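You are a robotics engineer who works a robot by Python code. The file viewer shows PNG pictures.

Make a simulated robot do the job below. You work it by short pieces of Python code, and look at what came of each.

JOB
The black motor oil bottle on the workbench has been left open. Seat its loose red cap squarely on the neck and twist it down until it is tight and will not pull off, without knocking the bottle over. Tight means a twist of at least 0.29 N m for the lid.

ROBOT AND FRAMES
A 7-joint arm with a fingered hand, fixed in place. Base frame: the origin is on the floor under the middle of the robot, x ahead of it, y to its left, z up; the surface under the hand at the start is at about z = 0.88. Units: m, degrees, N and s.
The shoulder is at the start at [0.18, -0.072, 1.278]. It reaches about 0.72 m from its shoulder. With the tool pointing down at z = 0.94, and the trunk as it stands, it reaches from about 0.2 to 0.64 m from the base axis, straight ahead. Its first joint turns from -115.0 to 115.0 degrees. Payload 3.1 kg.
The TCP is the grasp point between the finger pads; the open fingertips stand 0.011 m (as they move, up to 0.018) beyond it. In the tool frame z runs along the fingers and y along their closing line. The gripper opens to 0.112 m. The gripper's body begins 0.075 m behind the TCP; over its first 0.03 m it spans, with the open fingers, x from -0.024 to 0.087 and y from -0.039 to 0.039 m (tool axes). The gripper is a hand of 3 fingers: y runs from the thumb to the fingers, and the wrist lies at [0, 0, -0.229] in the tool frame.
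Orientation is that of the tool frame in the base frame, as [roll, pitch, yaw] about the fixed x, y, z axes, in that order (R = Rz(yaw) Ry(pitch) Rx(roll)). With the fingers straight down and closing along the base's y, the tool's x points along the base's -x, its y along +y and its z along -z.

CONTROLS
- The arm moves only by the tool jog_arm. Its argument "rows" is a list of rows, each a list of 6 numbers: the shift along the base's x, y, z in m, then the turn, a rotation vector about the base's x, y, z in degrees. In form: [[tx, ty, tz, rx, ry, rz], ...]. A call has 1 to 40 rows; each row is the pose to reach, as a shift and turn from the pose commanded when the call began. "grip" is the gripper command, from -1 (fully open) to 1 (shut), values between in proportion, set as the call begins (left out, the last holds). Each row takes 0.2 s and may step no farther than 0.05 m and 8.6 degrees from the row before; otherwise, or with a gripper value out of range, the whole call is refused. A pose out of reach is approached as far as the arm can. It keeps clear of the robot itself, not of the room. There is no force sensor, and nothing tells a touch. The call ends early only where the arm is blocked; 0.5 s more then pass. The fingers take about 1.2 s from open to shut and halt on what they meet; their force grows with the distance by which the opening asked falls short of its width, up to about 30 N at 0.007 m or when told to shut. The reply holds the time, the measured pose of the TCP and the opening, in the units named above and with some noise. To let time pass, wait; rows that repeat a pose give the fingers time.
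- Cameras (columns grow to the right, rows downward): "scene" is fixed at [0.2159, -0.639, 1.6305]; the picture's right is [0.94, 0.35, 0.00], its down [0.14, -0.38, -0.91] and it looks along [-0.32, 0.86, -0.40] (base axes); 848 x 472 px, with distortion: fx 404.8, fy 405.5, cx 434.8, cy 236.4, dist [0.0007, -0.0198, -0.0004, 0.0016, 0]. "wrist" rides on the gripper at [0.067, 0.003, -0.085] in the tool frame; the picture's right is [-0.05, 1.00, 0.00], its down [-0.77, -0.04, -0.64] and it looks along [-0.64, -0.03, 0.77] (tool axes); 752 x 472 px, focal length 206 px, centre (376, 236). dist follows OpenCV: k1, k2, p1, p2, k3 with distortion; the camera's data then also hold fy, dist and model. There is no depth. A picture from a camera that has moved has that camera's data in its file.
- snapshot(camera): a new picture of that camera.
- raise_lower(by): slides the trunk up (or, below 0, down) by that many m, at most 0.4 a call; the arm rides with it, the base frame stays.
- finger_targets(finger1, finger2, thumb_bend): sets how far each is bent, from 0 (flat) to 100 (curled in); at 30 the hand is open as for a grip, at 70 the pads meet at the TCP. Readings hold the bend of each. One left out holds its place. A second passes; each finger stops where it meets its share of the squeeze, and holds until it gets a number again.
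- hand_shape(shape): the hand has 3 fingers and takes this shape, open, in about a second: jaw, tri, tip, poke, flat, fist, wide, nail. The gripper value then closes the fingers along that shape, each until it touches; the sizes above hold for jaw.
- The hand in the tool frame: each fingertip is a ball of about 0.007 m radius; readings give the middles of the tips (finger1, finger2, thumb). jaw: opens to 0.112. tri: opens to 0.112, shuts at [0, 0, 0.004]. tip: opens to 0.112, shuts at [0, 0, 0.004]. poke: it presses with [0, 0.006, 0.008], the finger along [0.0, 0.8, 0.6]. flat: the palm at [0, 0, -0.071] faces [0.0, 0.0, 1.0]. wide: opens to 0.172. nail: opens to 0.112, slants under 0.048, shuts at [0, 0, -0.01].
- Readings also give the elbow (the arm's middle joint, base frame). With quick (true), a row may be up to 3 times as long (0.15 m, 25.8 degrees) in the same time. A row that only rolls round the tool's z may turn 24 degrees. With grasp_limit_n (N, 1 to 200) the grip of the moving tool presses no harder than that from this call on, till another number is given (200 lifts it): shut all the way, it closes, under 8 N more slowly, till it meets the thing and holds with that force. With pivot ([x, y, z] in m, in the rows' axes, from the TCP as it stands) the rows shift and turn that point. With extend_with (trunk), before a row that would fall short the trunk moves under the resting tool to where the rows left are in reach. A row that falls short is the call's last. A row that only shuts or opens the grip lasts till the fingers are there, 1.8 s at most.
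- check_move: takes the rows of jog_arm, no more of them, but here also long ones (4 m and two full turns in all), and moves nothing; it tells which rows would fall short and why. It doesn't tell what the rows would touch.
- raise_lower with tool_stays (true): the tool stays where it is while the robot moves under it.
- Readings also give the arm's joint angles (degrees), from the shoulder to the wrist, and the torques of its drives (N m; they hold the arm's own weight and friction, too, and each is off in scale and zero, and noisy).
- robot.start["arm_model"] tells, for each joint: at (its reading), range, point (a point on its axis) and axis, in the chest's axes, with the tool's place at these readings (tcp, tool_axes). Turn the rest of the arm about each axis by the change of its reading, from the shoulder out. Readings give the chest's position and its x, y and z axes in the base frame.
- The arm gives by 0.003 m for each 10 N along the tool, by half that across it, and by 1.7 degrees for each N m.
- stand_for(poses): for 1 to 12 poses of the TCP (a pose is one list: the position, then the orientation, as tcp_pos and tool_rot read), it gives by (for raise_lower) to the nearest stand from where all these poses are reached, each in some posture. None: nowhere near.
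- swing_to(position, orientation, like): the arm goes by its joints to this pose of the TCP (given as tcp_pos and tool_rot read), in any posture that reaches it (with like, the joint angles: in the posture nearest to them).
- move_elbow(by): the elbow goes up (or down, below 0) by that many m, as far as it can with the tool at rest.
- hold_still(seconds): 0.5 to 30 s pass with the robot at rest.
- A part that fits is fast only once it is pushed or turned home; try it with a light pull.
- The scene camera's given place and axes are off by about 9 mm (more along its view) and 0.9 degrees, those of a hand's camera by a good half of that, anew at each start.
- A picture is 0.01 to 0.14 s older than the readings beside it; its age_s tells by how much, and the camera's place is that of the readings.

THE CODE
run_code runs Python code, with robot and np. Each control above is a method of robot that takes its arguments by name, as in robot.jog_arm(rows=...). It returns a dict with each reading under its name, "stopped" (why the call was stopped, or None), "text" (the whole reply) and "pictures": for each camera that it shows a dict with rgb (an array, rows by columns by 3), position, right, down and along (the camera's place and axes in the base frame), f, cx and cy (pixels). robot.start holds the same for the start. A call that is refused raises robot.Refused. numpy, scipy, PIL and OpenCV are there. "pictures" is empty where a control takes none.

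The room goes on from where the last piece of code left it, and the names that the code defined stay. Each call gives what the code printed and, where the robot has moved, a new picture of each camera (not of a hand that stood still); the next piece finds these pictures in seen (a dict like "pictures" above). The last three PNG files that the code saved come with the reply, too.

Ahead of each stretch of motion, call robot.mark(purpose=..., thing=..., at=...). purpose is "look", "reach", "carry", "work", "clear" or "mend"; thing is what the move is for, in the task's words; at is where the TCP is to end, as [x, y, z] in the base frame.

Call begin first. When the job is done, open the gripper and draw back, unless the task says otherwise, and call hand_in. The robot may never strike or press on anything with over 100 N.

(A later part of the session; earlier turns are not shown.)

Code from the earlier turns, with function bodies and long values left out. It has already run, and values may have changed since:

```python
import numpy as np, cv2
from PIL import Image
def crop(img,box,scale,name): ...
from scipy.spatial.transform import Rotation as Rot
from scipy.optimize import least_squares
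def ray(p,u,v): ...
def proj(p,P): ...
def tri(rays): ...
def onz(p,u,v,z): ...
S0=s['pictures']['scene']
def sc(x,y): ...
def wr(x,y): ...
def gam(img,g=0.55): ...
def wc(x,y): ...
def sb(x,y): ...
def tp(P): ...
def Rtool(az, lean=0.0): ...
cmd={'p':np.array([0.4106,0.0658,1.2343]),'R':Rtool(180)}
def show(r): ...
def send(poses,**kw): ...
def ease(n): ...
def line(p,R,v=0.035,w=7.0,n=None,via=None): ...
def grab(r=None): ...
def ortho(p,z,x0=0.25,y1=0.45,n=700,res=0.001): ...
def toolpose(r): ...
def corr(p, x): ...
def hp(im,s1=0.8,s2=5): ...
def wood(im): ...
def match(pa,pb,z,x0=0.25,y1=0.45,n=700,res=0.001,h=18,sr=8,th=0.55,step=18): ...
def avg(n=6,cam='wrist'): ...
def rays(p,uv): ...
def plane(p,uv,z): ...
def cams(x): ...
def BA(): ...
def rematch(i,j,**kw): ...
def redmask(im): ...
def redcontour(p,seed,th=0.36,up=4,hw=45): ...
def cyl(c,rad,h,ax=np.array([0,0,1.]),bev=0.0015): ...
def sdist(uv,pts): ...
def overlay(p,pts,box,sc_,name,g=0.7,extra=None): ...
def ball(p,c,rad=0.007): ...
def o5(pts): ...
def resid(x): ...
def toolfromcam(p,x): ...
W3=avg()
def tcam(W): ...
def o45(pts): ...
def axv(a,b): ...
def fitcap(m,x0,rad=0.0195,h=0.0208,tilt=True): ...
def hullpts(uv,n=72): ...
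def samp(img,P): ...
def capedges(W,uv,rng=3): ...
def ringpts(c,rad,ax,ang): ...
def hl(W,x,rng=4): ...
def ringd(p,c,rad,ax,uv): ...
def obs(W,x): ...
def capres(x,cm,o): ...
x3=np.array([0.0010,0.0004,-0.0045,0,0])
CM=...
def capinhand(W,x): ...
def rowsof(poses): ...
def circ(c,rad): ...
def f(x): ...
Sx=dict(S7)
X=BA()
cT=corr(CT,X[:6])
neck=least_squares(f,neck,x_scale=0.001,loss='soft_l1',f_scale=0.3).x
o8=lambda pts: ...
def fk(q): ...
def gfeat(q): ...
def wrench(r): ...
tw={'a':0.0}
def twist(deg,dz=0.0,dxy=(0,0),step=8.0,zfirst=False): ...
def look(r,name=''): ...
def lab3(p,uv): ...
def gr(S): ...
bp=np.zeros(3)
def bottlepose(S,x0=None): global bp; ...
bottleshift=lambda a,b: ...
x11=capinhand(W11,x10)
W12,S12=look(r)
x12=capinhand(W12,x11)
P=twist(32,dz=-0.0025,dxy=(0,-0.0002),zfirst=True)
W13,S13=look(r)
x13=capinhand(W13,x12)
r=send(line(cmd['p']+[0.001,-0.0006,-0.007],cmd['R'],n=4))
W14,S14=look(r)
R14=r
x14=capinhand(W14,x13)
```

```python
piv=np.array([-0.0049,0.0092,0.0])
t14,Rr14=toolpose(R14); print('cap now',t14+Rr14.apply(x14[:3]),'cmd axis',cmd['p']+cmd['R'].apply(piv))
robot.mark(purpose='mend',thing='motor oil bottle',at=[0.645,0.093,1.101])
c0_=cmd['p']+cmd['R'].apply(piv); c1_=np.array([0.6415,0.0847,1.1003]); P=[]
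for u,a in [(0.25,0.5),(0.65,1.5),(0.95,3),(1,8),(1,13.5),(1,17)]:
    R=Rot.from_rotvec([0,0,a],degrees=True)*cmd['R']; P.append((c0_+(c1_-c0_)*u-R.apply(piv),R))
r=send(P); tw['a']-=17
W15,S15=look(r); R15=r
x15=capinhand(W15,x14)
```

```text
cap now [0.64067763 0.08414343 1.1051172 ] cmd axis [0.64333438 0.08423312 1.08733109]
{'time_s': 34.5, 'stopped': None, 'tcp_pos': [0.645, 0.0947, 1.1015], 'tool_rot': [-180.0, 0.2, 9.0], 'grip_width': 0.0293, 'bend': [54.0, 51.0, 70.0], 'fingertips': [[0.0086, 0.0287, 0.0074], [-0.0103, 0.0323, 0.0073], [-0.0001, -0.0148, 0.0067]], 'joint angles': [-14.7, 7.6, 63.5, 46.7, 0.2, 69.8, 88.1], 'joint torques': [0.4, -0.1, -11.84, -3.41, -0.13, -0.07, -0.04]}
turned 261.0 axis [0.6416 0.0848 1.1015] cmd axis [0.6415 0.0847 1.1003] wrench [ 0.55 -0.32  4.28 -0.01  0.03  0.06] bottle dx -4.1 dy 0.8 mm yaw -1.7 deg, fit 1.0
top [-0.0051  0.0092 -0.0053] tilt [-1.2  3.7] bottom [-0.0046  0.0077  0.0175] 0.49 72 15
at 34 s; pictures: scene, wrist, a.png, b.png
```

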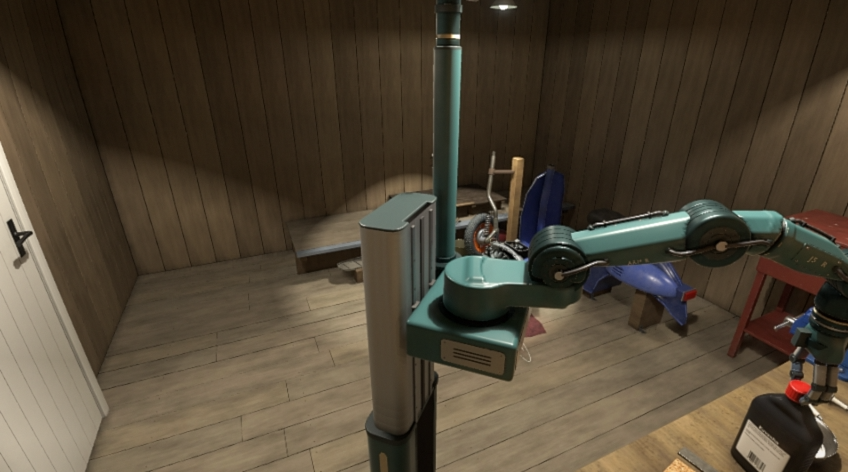

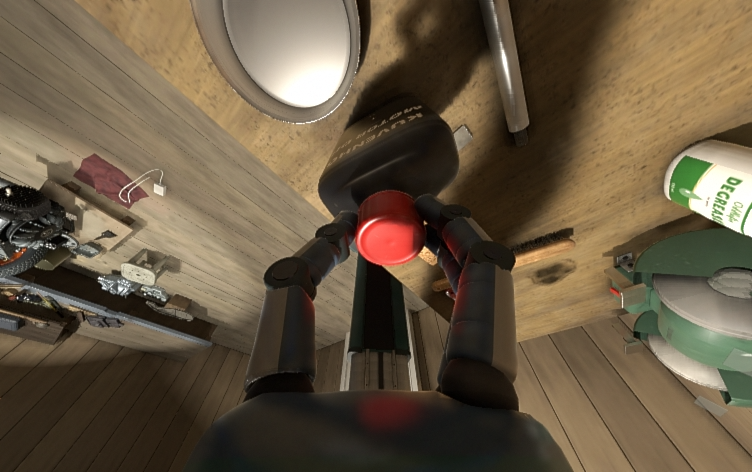

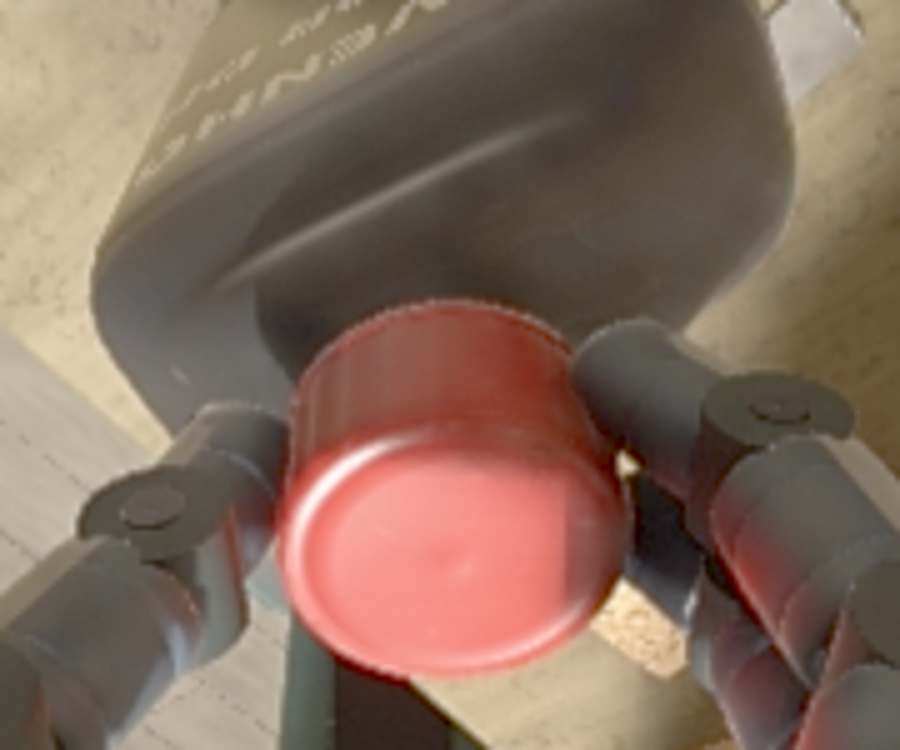

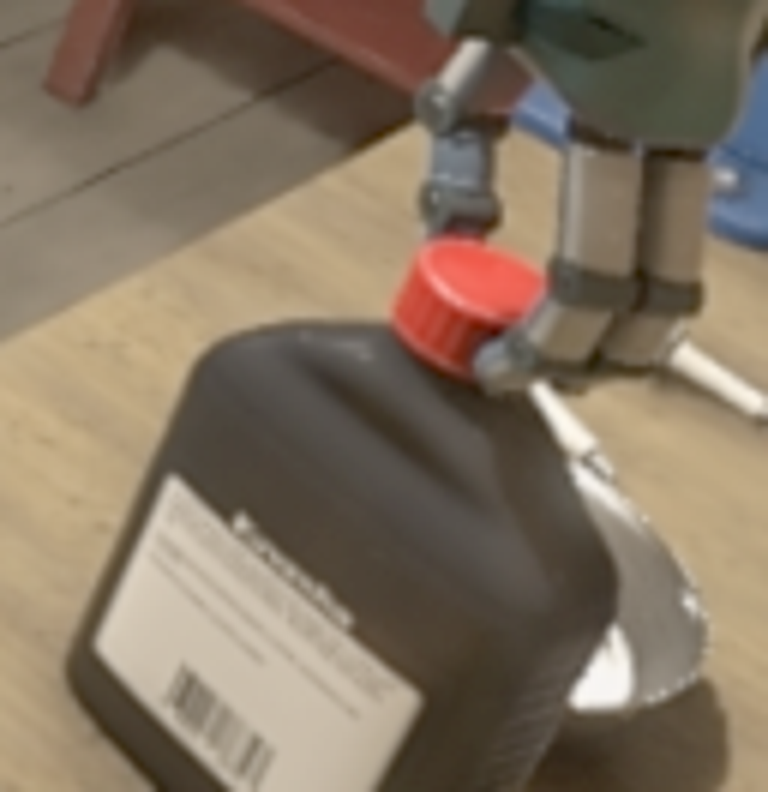

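```python
robot.mark(purpose='reach',thing='red cap',at=[0.640,0.085,1.103])
r=send([(cmd['p']+[0,0,-0.001],cmd['R'])]*2,grip=1-0.064/0.056)
W16=avg(); S16=avg(6,'scene'); R16=r
print(bottlepose(S16),wrench(r))
x16=capinhand(W16,x15); t,R=toolpose(r); print('cap top',t+R.apply(x16[:3]))
t,R=toolfromcam(corr(W16,X[:6]),X); print('cap top (cam)',t+R.apply(x16[:3]),t,cmd['p'])
crop(gam(W16['rgb'],0.5),(280,130,480,280),5,'a.png'); crop(gam(S16['rgb'],0.6),(720,340,848,472),6,'b.png')
```

```text
{'time_s': 36.8, 'stopped': None, 'tcp_pos': [0.6449, 0.0932, 1.1015], 'tool_rot': [179.9, 0.2, 9.0], 'grip_width': 0.0659, 'bend': [47.0, 47.0, 47.0], 'fingertips': [[0.0092, 0.0396, 0.0046], [-0.01, 0.0393, 0.0052], [0.0002, -0.0391, 0.0031]], 'joint angles': [-14.9, 7.7, 63.1, 47.5, 0.1, 69.4, 88.1], 'joint torques': [-0.4, 0.39, -10.24, -2.02, -0.03, -0.07, 0.04]}
dx -4.2 dy 0.5 mm yaw -1.2 deg, fit 0.9 [ 0.27 -0.14 -0.07 -0.02 -0.   -0.02]
top [-0.0034  0.009  -0.0047] tilt [-1.2  4.5] bottom [-0.0029  0.0072  0.018 ] 0.41 72 17
cap top [0.64296872 0.08378448 1.10625838]
cap top (cam) [0.64072146 0.08479223 1.10706087] [0.64265921 0.09422604 1.1023415 ] [0.64490048 0.09455326 1.0993    ]
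at 37 s; pictures: scene, wrist, a.png, b.png
```

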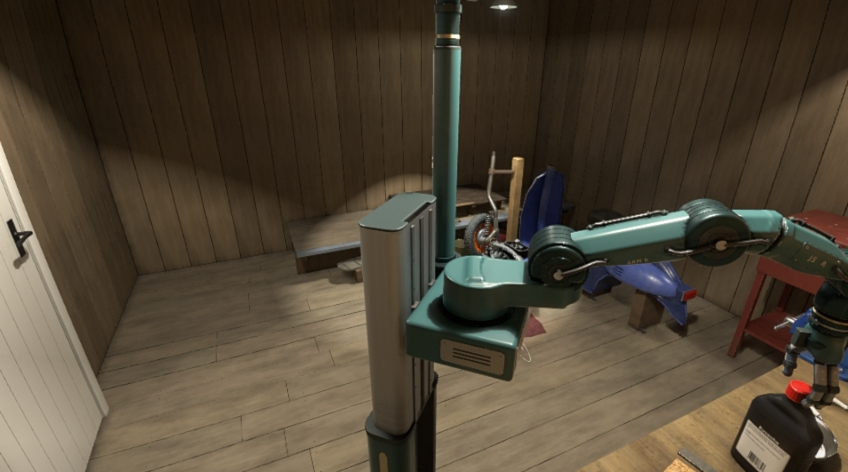

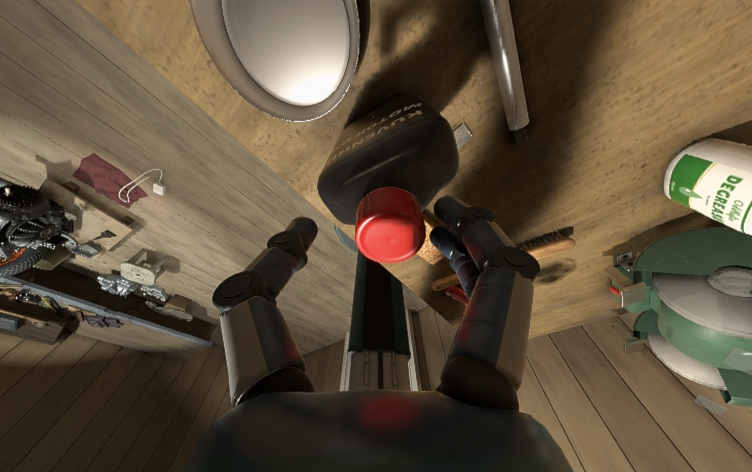

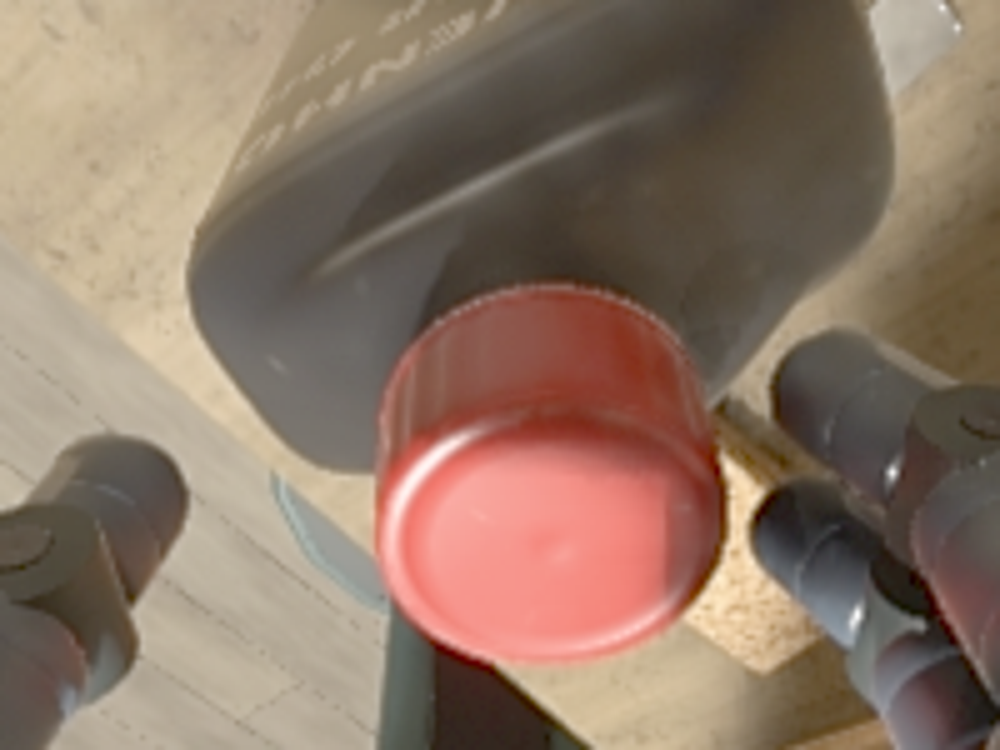

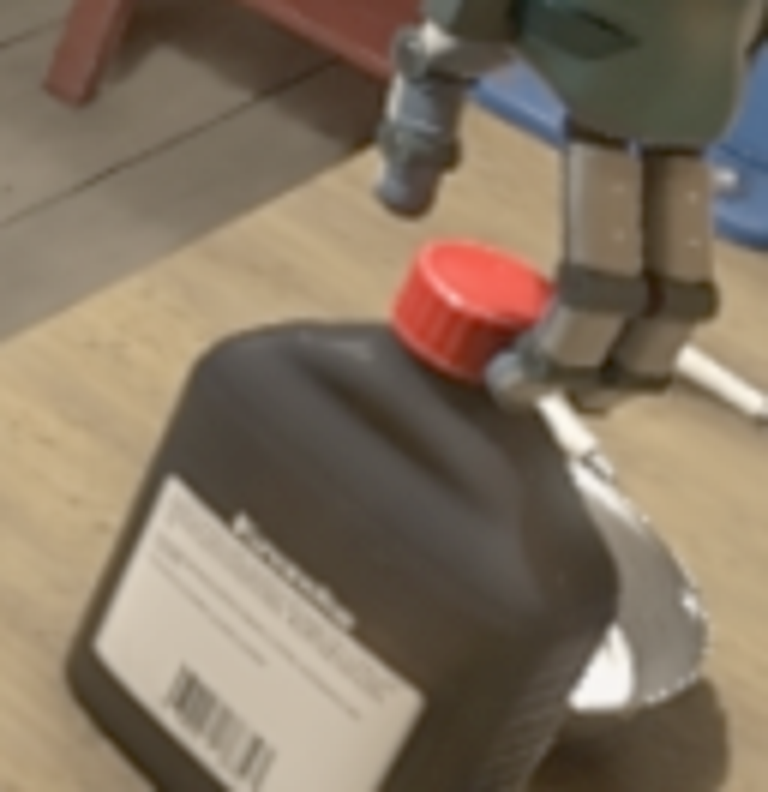

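```python
o16=lambda pts:np.array([(280+x/5-.5,130+y/5-.5) for x,y in pts])
sil=o16([(553,283),(500,290),(450,315),(410,352),(385,400),(377,470),(375,530),(388,585),(430,632),(490,658),(550,665),(610,652),(670,618),(712,565),(728,505),(720,440),(705,385),(672,335),(615,295)])
for tl in (0.001,0.3):
    g=least_squares(lambda z:np.r_[sdist(proj(cT,cyl(z[:3],CM[0],CM[1],axv(*z[3:]),CM[2])),sil),z[3:]/tl],x16,x_scale=[.001]*3+[.02]*2); print(g.x[:3].round(4),np.degrees(g.x[3:]).round(1),g.fun.round(1))
    if tl<0.01: xl=g.x
t,R=toolpose(R16); 
overlay(tcam(W16),[cyl(xl[:3],CM[0],CM[1],axv(0,0),CM[2])],(330,170,450,280),8,'a.png',0.5)
t,R=toolfromcam(corr(W16,X[:6]),X); cw=t+R.apply(xl[:3]); print(cw)
Sx['rgb']=S16['rgb']
overlay(Sx,[cyl(np.array([0.6420,0.0848,1.1065]),CM[0],CM[1],bev=CM[2])],(770,365,830,415),14,'b.png',0.6)
```

```text
[-0.0024  0.0087 -0.0046] [ 0. -0.] [-0.3 -0.4 -0.8 -0.4  0.8  0.6 -0.3  0.1  0.5  0.4  0.5 -0.2 -1.  -1.5
 -0.4  1.5  1.7  0.1 -0.1  0.  -0. ]
[-0.0017  0.0085 -0.0045] [ 2.6 -1. ] [-0.4 -0.5 -0.7 -0.1  1.2  0.3 -0.7  0.3  0.6  0.4  0.3 -0.4 -1.  -1.2
 -0.3  1.4  1.7  0.1 -0.2  0.2 -0.1]
[0.64170561 0.08522142 1.10689376]
at 37 s; pictures: a.png, b.png
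```

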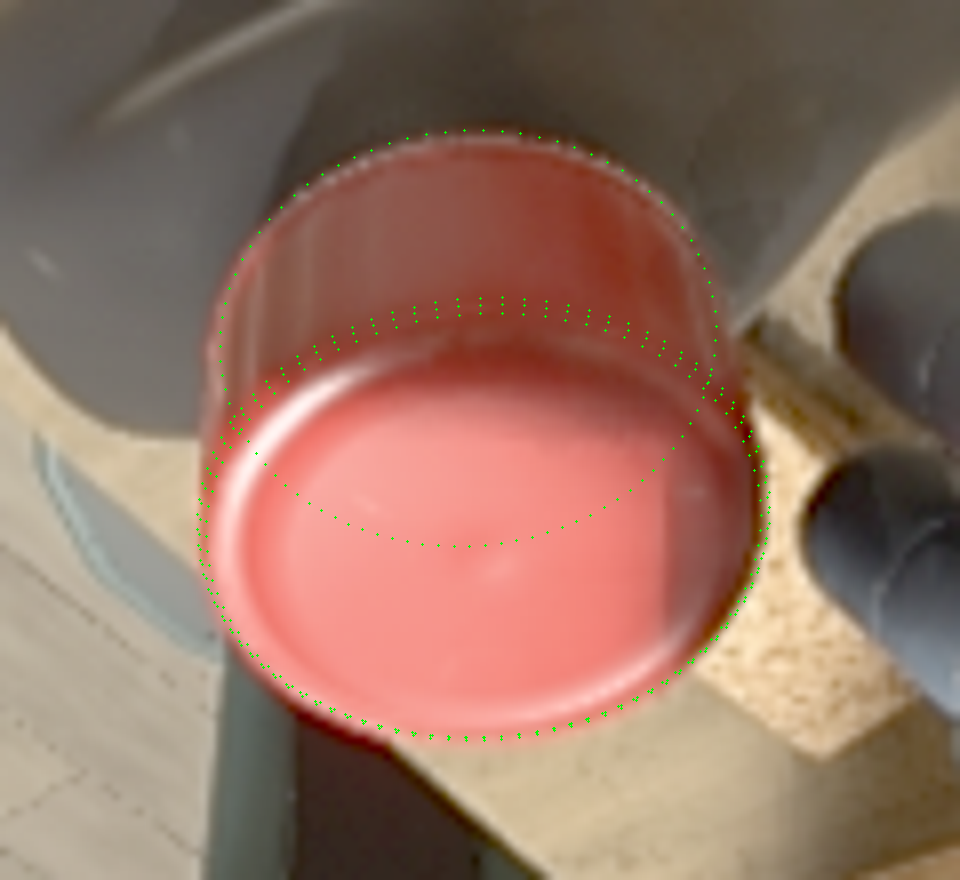

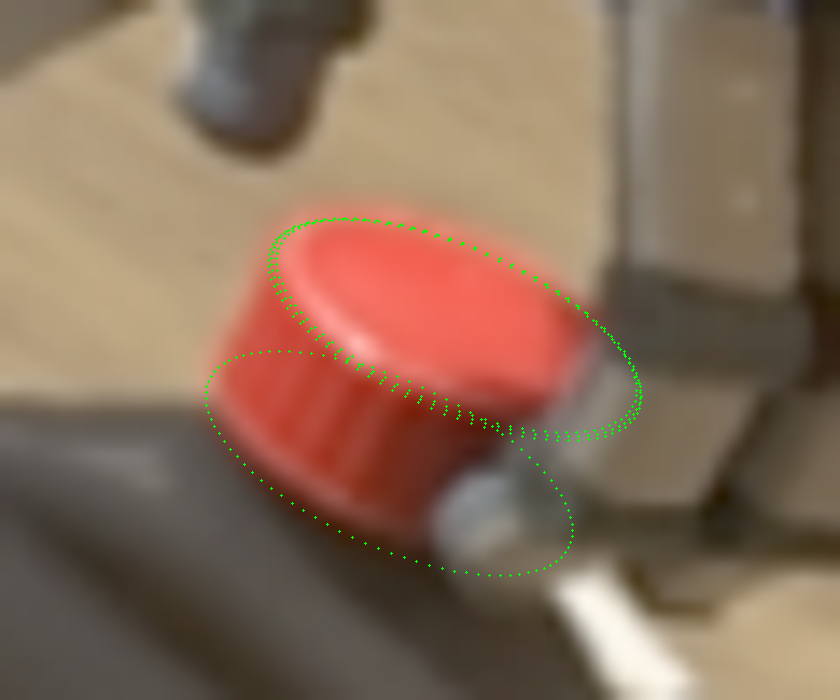

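```python
capc=cmd['p']+cmd['R'].apply([-0.003,0.0087,-0.0048])
Rn=Rtool(33); tgt=capc-Rn.apply([0.0012,0.0008,-0.0035]); print(capc,tgt)
r=send(line(tgt,Rn,n=4))
W17=avg(); R17=r
def caplevel(W,x):
    x=np.array(x[:3],float)
    for it in range(3):
        e=capedges(W,proj(cT,cyl(x,CM[0],CM[1],axv(0,0),CM[2])),rng=4)
        x=least_squares(lambda z:sdist(proj(cT,cyl(z,CM[0],CM[1],axv(0,0),CM[2])),e),x,x_scale=.001,loss='soft_l1',f_scale=0.5).x
    print('cap top in tool',x.round(4)); return x
caplevel(W16,xl);caplevel(W3,x3)
x17=caplevel(W17,[0.001,0.001,-0.0035])
overlay(tcam(W17),[cyl(x17[:3],CM[0],CM[1],axv(0,0),CM[2]),np.vstack([ball(cT,np.array(c)) for c in r['fingertips']])],(280,160,480,280),5,'a.png',0.5)
```

```text
[0.64329839 0.08549107 1.1041    ] [0.64185627 0.08550844 1.1006    ]
{'time_s': 37.9, 'stopped': None, 'tcp_pos': [0.6408, 0.0851, 1.1023], 'tool_rot': [180.0, 0.1, 32.9], 'grip_width': 0.0659, 'bend': [47.0, 47.0, 47.0], 'fingertips': [[0.0092, 0.0396, 0.0046], [-0.01, 0.0393, 0.0052], [0.0002, -0.0391, 0.0031]], 'joint angles': [-12.1, 5.1, 60.9, 51.9, -0.1, 67.2, 64.1], 'joint torques': [0.02, 0.06, -10.23, -2.0, 0.01, 0.07, 0.01]}
cap top in tool [-0.0034  0.0084 -0.0042]
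cap top in tool [ 0.0003  0.0001 -0.0048]
cap top in tool [ 0.001   0.0009 -0.0041]
at 38 s; pictures: scene, wrist, a.png
```

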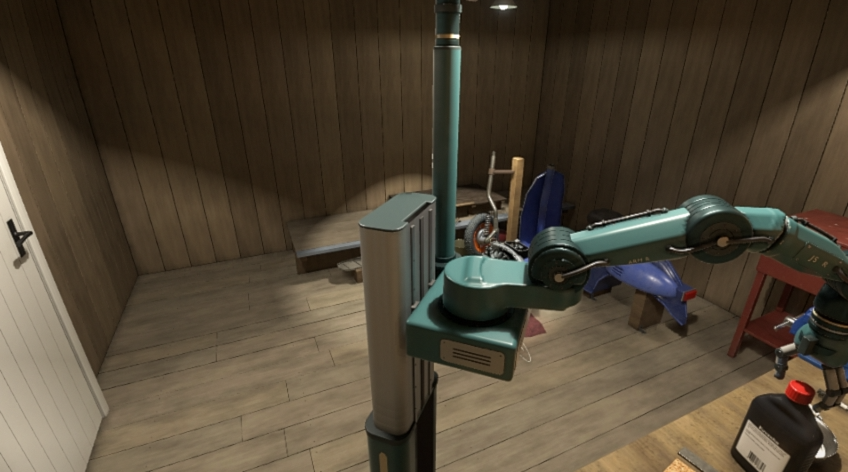

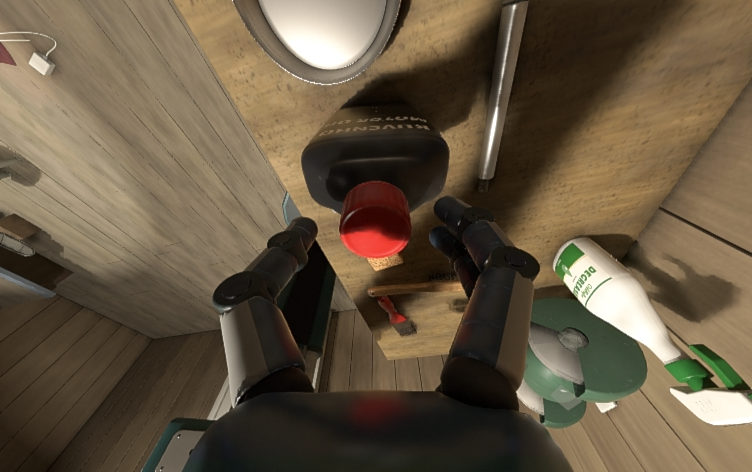

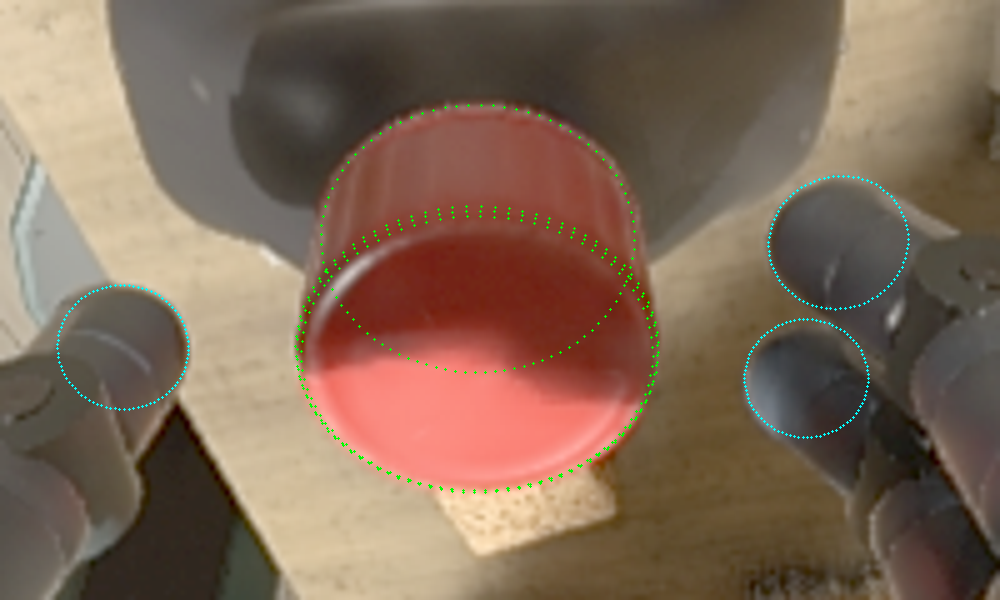

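```python
piv=np.array([0.001,0.0008,0])
r=send([(cmd['p'],cmd['R'])],grip=1-0.022/0.056)
W18,S18=look(r); R18=r
x18=caplevel(W18,x17)
```

```text
{'time_s': 39.9, 'stopped': None, 'tcp_pos': [0.6411, 0.0852, 1.1025], 'tool_rot': [179.8, 0.1, 32.6], 'grip_width': 0.0332, 'bend': [59.0, 60.0, 58.0], 'fingertips': [[0.0102, 0.0232, 0.0034], [-0.0101, 0.0212, 0.0045], [0.0002, -0.0224, 0.0017]], 'joint angles': [-12.2, 5.2, 60.5, 52.7, -0.1, 66.6, 64.4], 'joint torques': [-0.84, 0.27, -11.37, -2.29, 0.12, 0.08, -0.04]}
turned 261.0 axis [0.6424 0.0851 1.1025] cmd axis [0.6431 0.0854 1.1006] wrench [-0.59  0.39  2.75  0.04 -0.01  0.07] bottle dx -4.1 dy 0.6 mm yaw -0.5 deg, fit 0.9
cap top in tool [ 0.0009  0.0009 -0.0048]
at 40 s; pictures: scene, wrist, a.png, b.png
```

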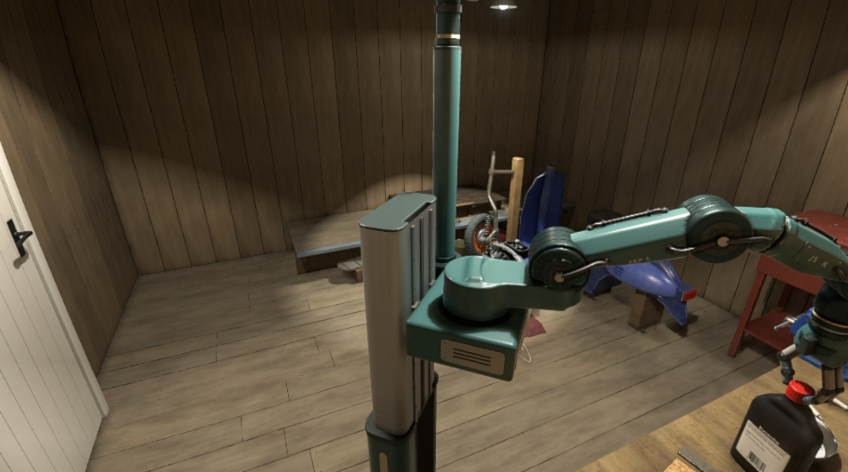

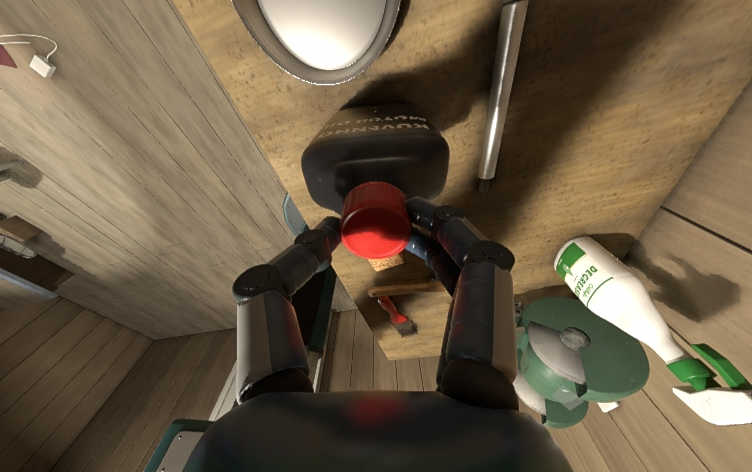

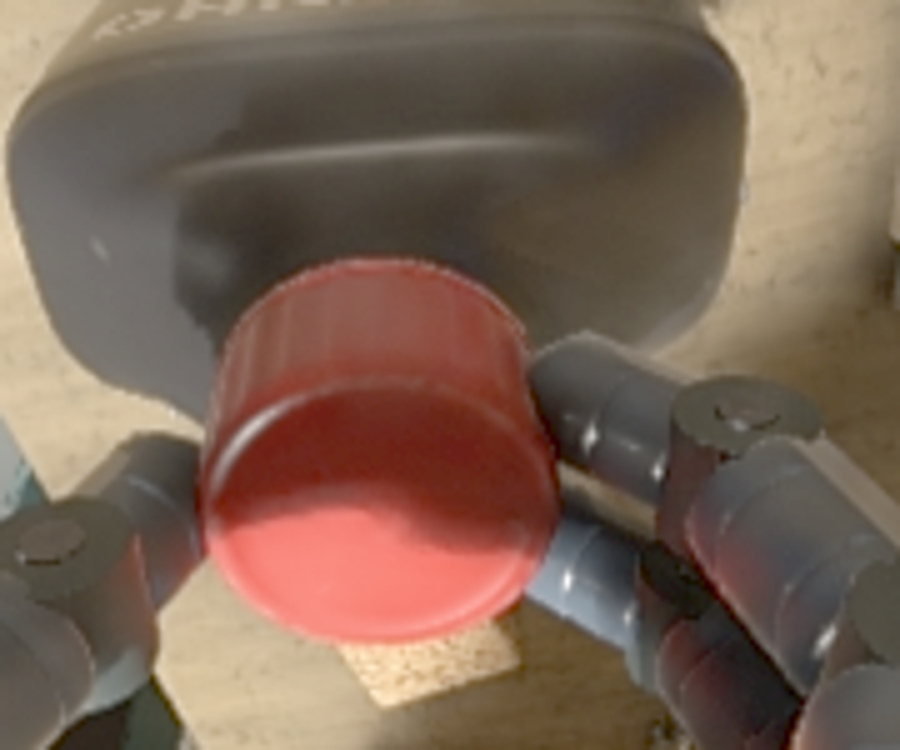

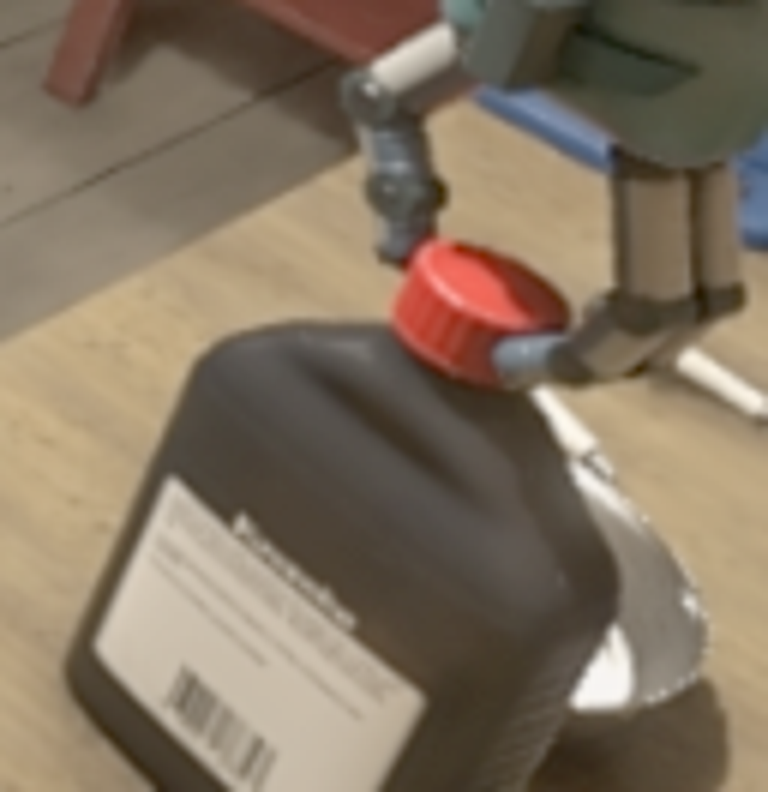

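```python
robot.mark(purpose='work',thing='red cap',at=[0.641,0.085,1.098])
c0_=cmd['p']+cmd['R'].apply(piv); c1_=c0_+[0.0016,-0.0002,-0.0145]; P=[]
for u,a in [(0.2,0),(0.55,0),(0.85,0),(1,1.5),(1,5.5),(1,10),(1,14)]:
    R=Rot.from_rotvec([0,0,-a],degrees=True)*cmd['R']; P.append((c0_+(c1_-c0_)*u-R.apply(piv),R))
r=send(P); tw['a']+=14
W19,S19=look(r); R19=r
x19=caplevel(W19,x18+[0,0,-0.002])
```

```text
{'time_s': 41.6, 'stopped': None, 'tcp_pos': [0.6406, 0.0856, 1.0992], 'tool_rot': [179.9, -0.4, 19.8], 'grip_width': 0.0338, 'bend': [60.0, 60.0, 57.0], 'fingertips': [[0.0102, 0.0216, 0.0038], [-0.011, 0.0208, 0.0032], [-0.0002, -0.0215, 0.0021]], 'joint angles': [-13.3, 6.6, 62.7, 49.6, 0.0, 67.2, 76.8], 'joint torques': [-0.13, -0.35, -0.38, 2.86, 0.54, 0.09, 0.42]}
turned 275.0 axis [0.6418 0.0852 1.0992] cmd axis [0.6447 0.0852 1.0861] wrench [ -0.09   1.09 -21.52  -0.03   0.    -0.39] bottle dx -4.2 dy 0.5 mm yaw -3.6 deg, fit 1.4
cap top in tool [ 0.0011  0.0004 -0.008 ]
at 42 s; pictures: scene, wrist, a.png, b.png
```

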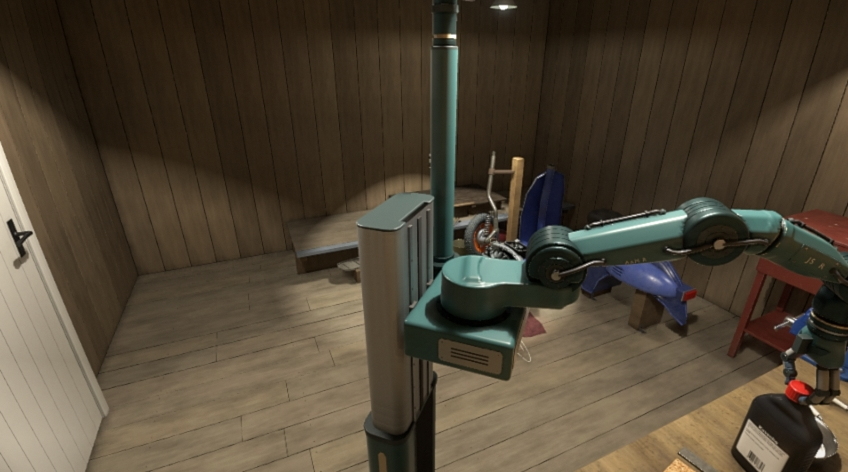

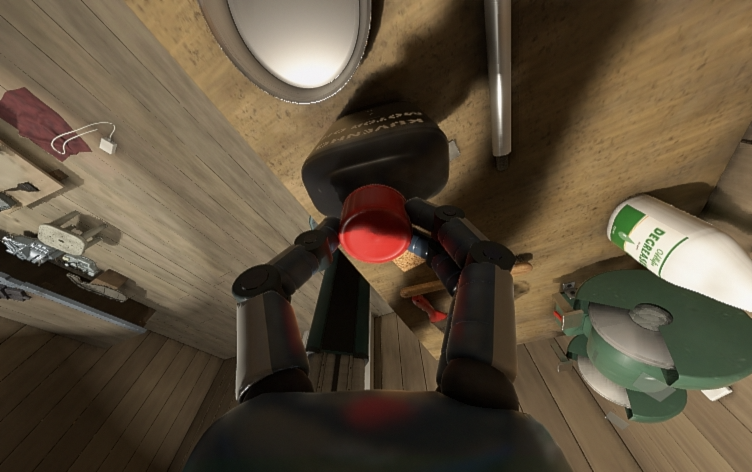

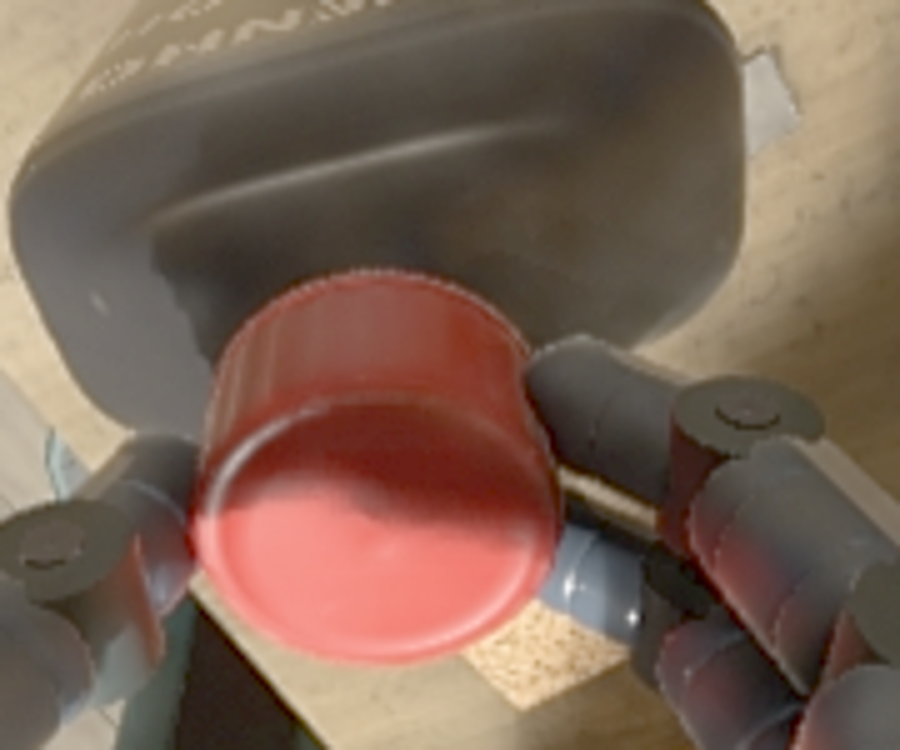

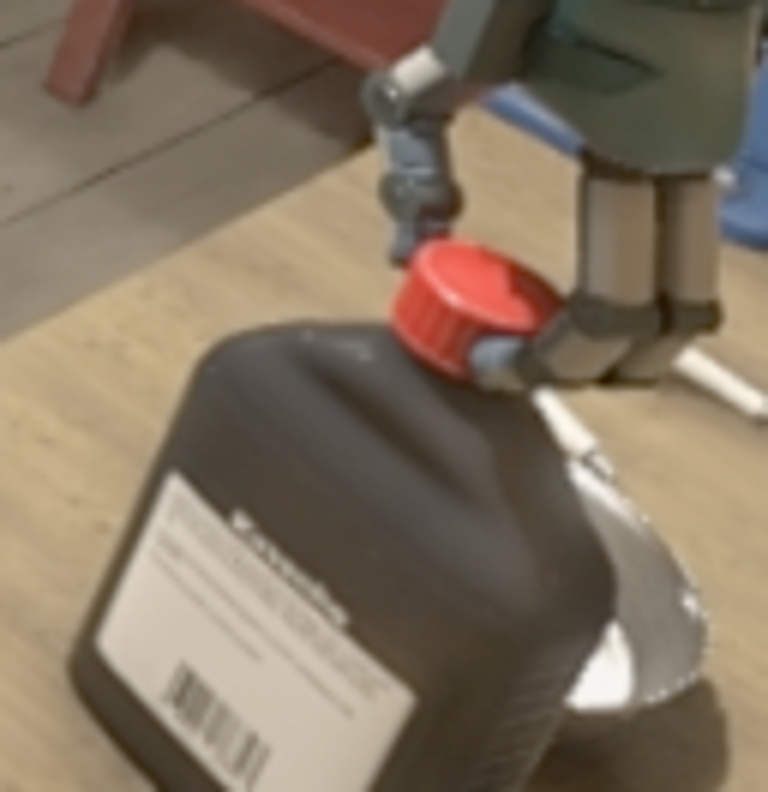

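```python
c0_=cmd['p']+cmd['R'].apply(piv); c1_=c0_+[0.0004,-0.0003,-0.003]; P=[]
for u,a in [(0.6,1),(1,4),(1,7)]:
    R=Rot.from_rotvec([0,0,-a],degrees=True)*cmd['R']; P.append((c0_+(c1_-c0_)*u-R.apply(piv),R))
r=send(P); tw['a']+=7
W20,S20=look(r); R20=r
x20=caplevel(W20,x19)
```

```text
{'time_s': 42.6, 'stopped': None, 'tcp_pos': [0.6424, 0.0841, 1.098], 'tool_rot': [179.5, -1.0, 12.9], 'grip_width': 0.0343, 'bend': [60.0, 60.0, 57.0], 'fingertips': [[0.0102, 0.0216, 0.0038], [-0.011, 0.0208, 0.0032], [-0.0003, -0.0229, 0.0012]], 'joint angles': [-14.1, 7.6, 62.9, 49.7, -0.3, 66.6, 83.8], 'joint torques': [-0.41, 0.59, 1.56, 4.2, 0.36, 0.13, 0.44]}
turned 282.0 axis [0.6436 0.0835 1.098 ] cmd axis [0.6451 0.0849 1.0831] wrench [-2.000e-01  9.000e-02 -2.626e+01 -7.000e-02 -2.000e-02 -4.100e-01] bottle dx -3.9 dy -0.0 mm yaw -7.4 deg, fit 1.7
cap top in tool [ 0.0004  0.0003 -0.0091]
at 43 s; pictures: scene, wrist, a.png, b.png
```

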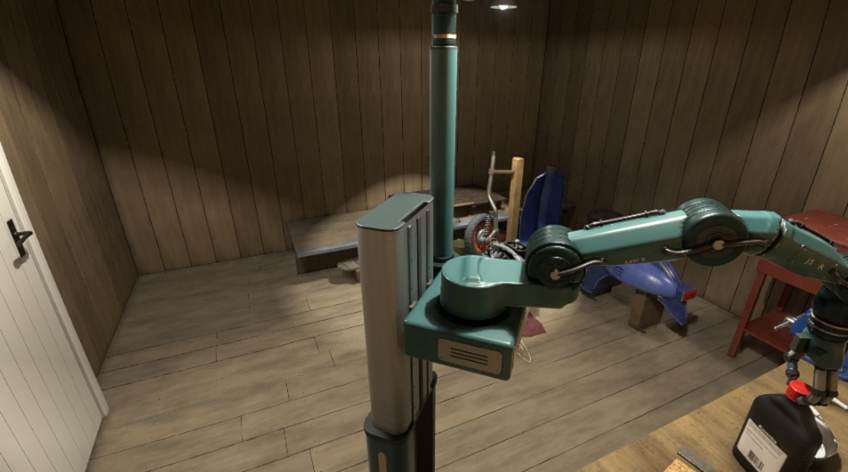

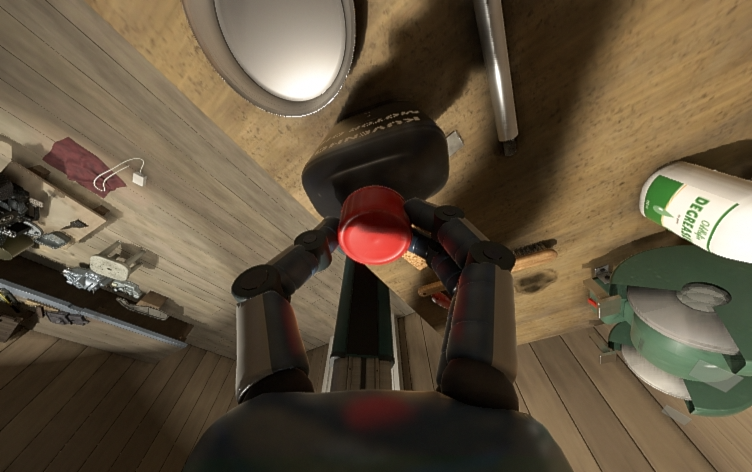

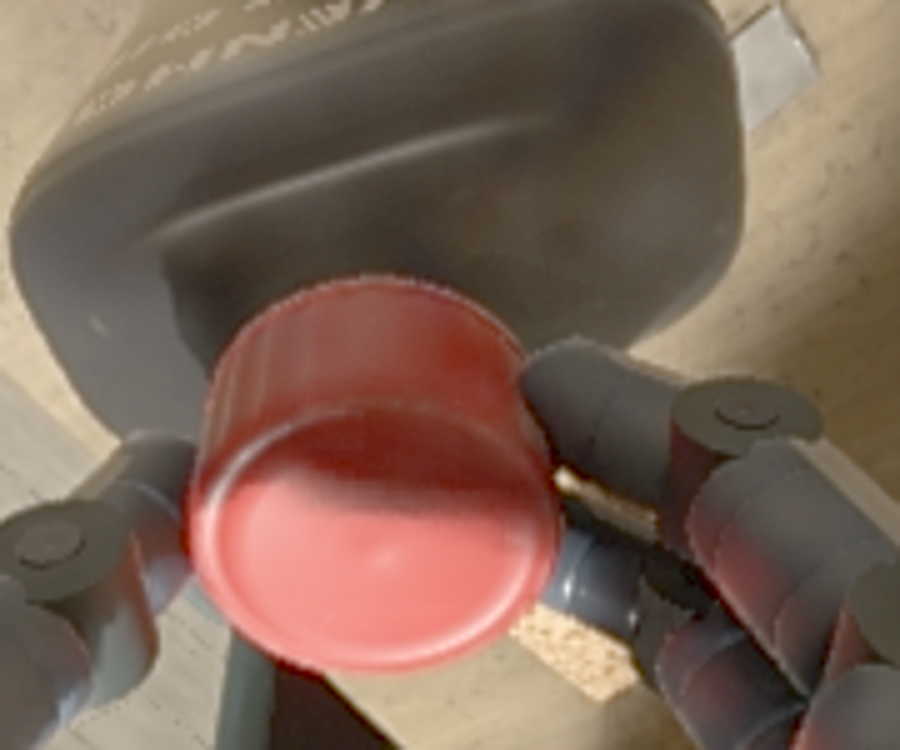

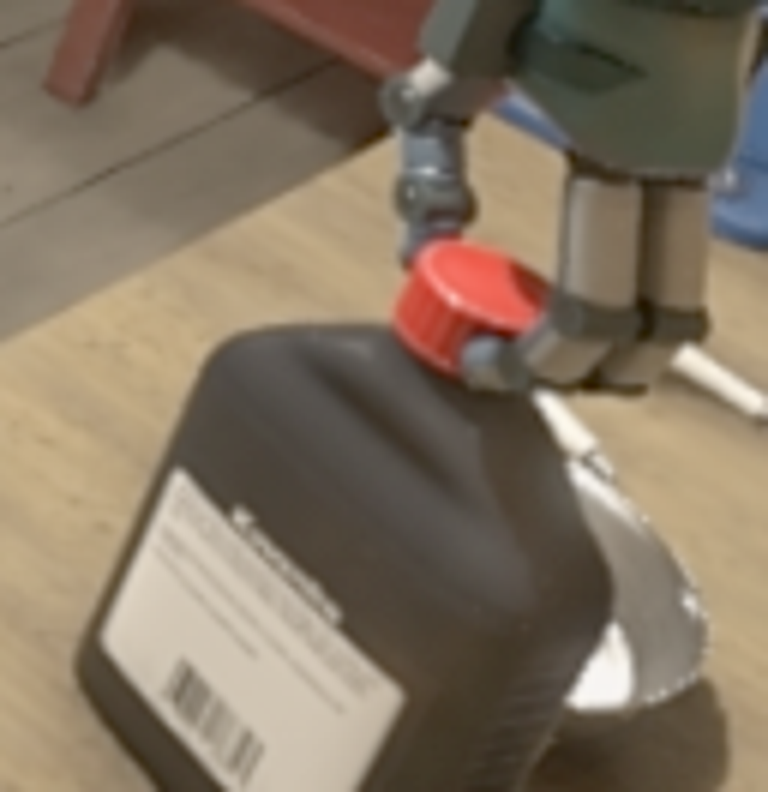

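```python
c0_=cmd['p']+cmd['R'].apply(piv); c1_=np.array([0.6430,0.0851,1.1008])
r=send(line(c1_-cmd['R'].apply(piv),cmd['R'],n=5))
W21,S21=look(r); R21=r
x21=caplevel(W21,x19)
```

```text
{'time_s': 43.7, 'stopped': None, 'tcp_pos': [0.641, 0.0853, 1.1014], 'tool_rot': [179.7, 0.1, 12.1], 'grip_width': 0.0338, 'bend': [59.0, 60.0, 57.0], 'fingertips': [[0.0104, 0.0221, 0.0041], [-0.0103, 0.0209, 0.0037], [-0.0003, -0.0229, 0.0012]], 'joint angles': [-14.6, 8.2, 60.7, 52.4, -0.3, 66.6, 84.5], 'joint torques': [-0.95, 0.33, -13.0, -3.31, 0.14, 0.12, 0.08]}
turned 282.0 axis [0.6421 0.0847 1.1014] cmd axis [0.643  0.0851 1.1008] wrench [-0.68  0.55  6.82  0.02  0.   -0.05] bottle dx -4.4 dy 0.2 mm yaw -11.0 deg, fit 1.9
cap top in tool [ 0.0012  0.0003 -0.0068]
at 44 s; pictures: scene, wrist, a.png, b.png
```

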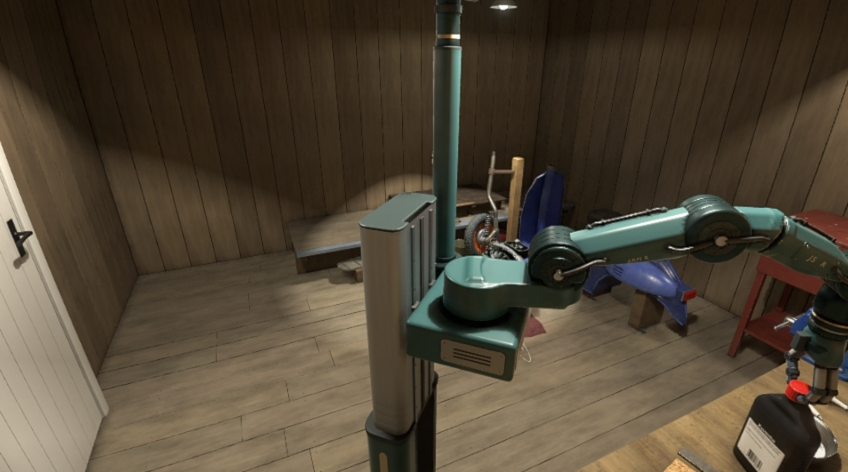

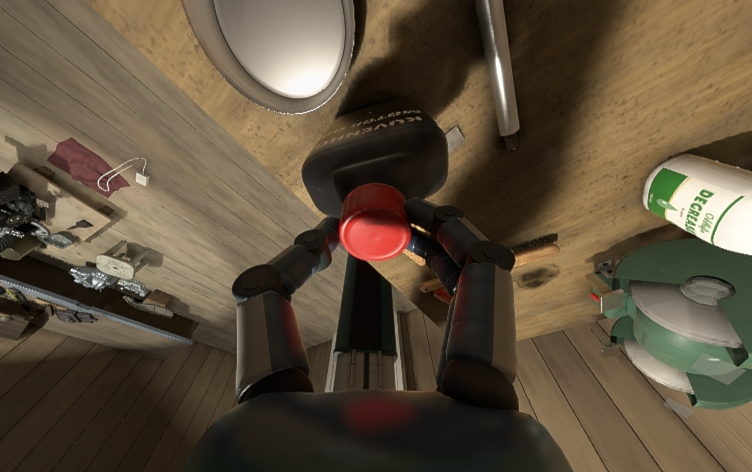

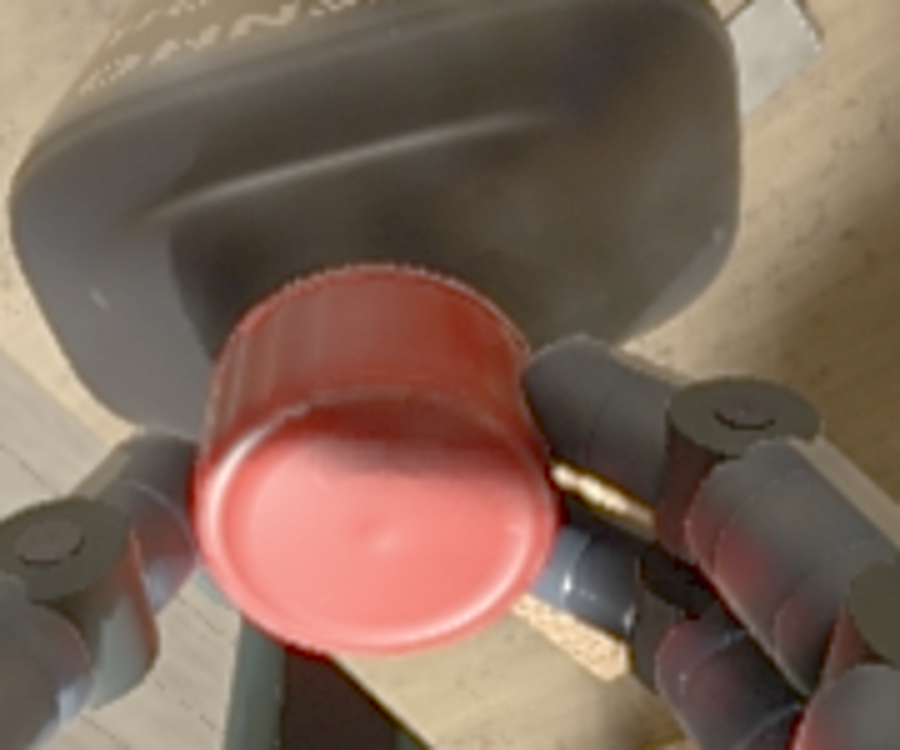

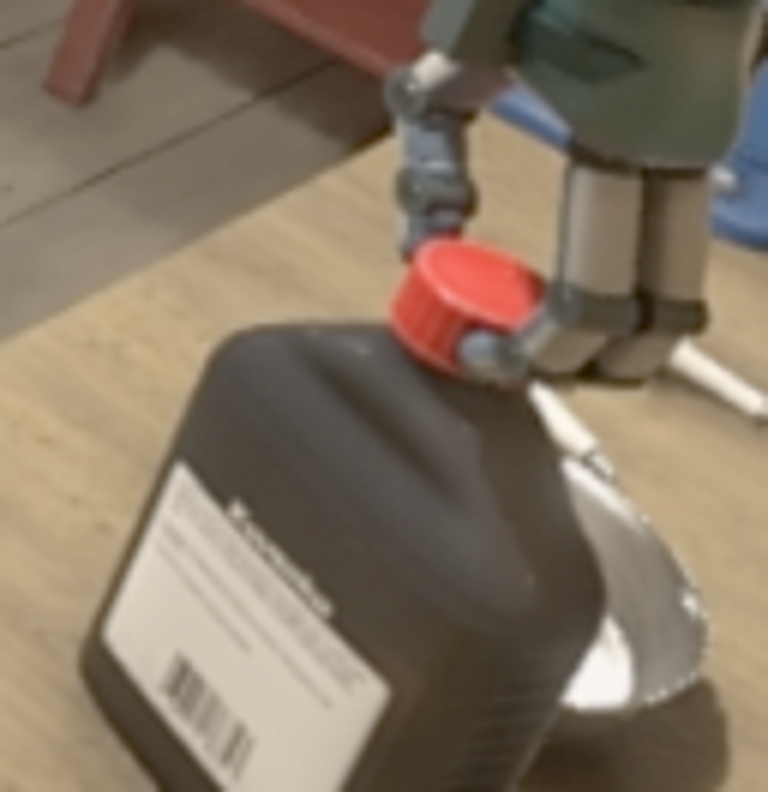

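```python
robot.mark(purpose='clear',thing='red cap',at=[0.55,0.08,1.21])
p0=cmd['p'].copy()
P=[(p0+[0,0,-0.001],cmd['R'])]*3+line([0.55,0.08,1.21],cmd['R'],n=8,via=p0+[-0.002,0,0.095])
ck=robot.check_move(rows=rowsof(P)); print(ck['text'])
r=send(P,grip=-1)
W22=avg();S22=avg(8,'scene'); print(bottlepose(S22))
crop(gam(S22['rgb'],0.7),(700,350,848,472),7,'a.png')
Sx['rgb']=S22['rgb']
overlay(Sx,[cyl(np.array([neck[0]+bp[0],neck[1]+bp[1],1.107]),CM[0],CM[1],bev=CM[2])],(770,365,830,415),14,'b.png',0.6)
Image.fromarray(np.hstack([S0['rgb'][290:,560:],S22['rgb'][290:,560:]])).resize((1440,455),Image.BICUBIC).save('c.png')
```

```text
every row is in reach
fingertips at the last pose, as now bent (base frame): [[0.563, 0.06, 1.207], [0.543, 0.057, 1.207], [0.544, 0.102, 1.209]]
{'time_s': 48.4, 'stopped': None, 'tcp_pos': [0.5489, 0.0795, 1.2113], 'tool_rot': [179.7, 0.0, 12.0], 'grip_width': 0.1119, 'bend': [30.0, 30.0, 29.0], 'fingertips': [[0.0102, 0.0617, 0.0039], [-0.0095, 0.0625, 0.0041], [-0.0009, -0.0639, 0.0046]], 'joint angles': [-19.3, 14.0, 26.1, 87.4, -0.2, 66.3, 83.4], 'joint torques': [0.1, -0.3, -7.22, -2.25, 0.02, 0.07, 0.06]}
dx -5.6 dy 0.5 mm yaw -11.5 deg, fit 6.1
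at 48 s; pictures: scene, wrist, a.png, b.png, c.png
```

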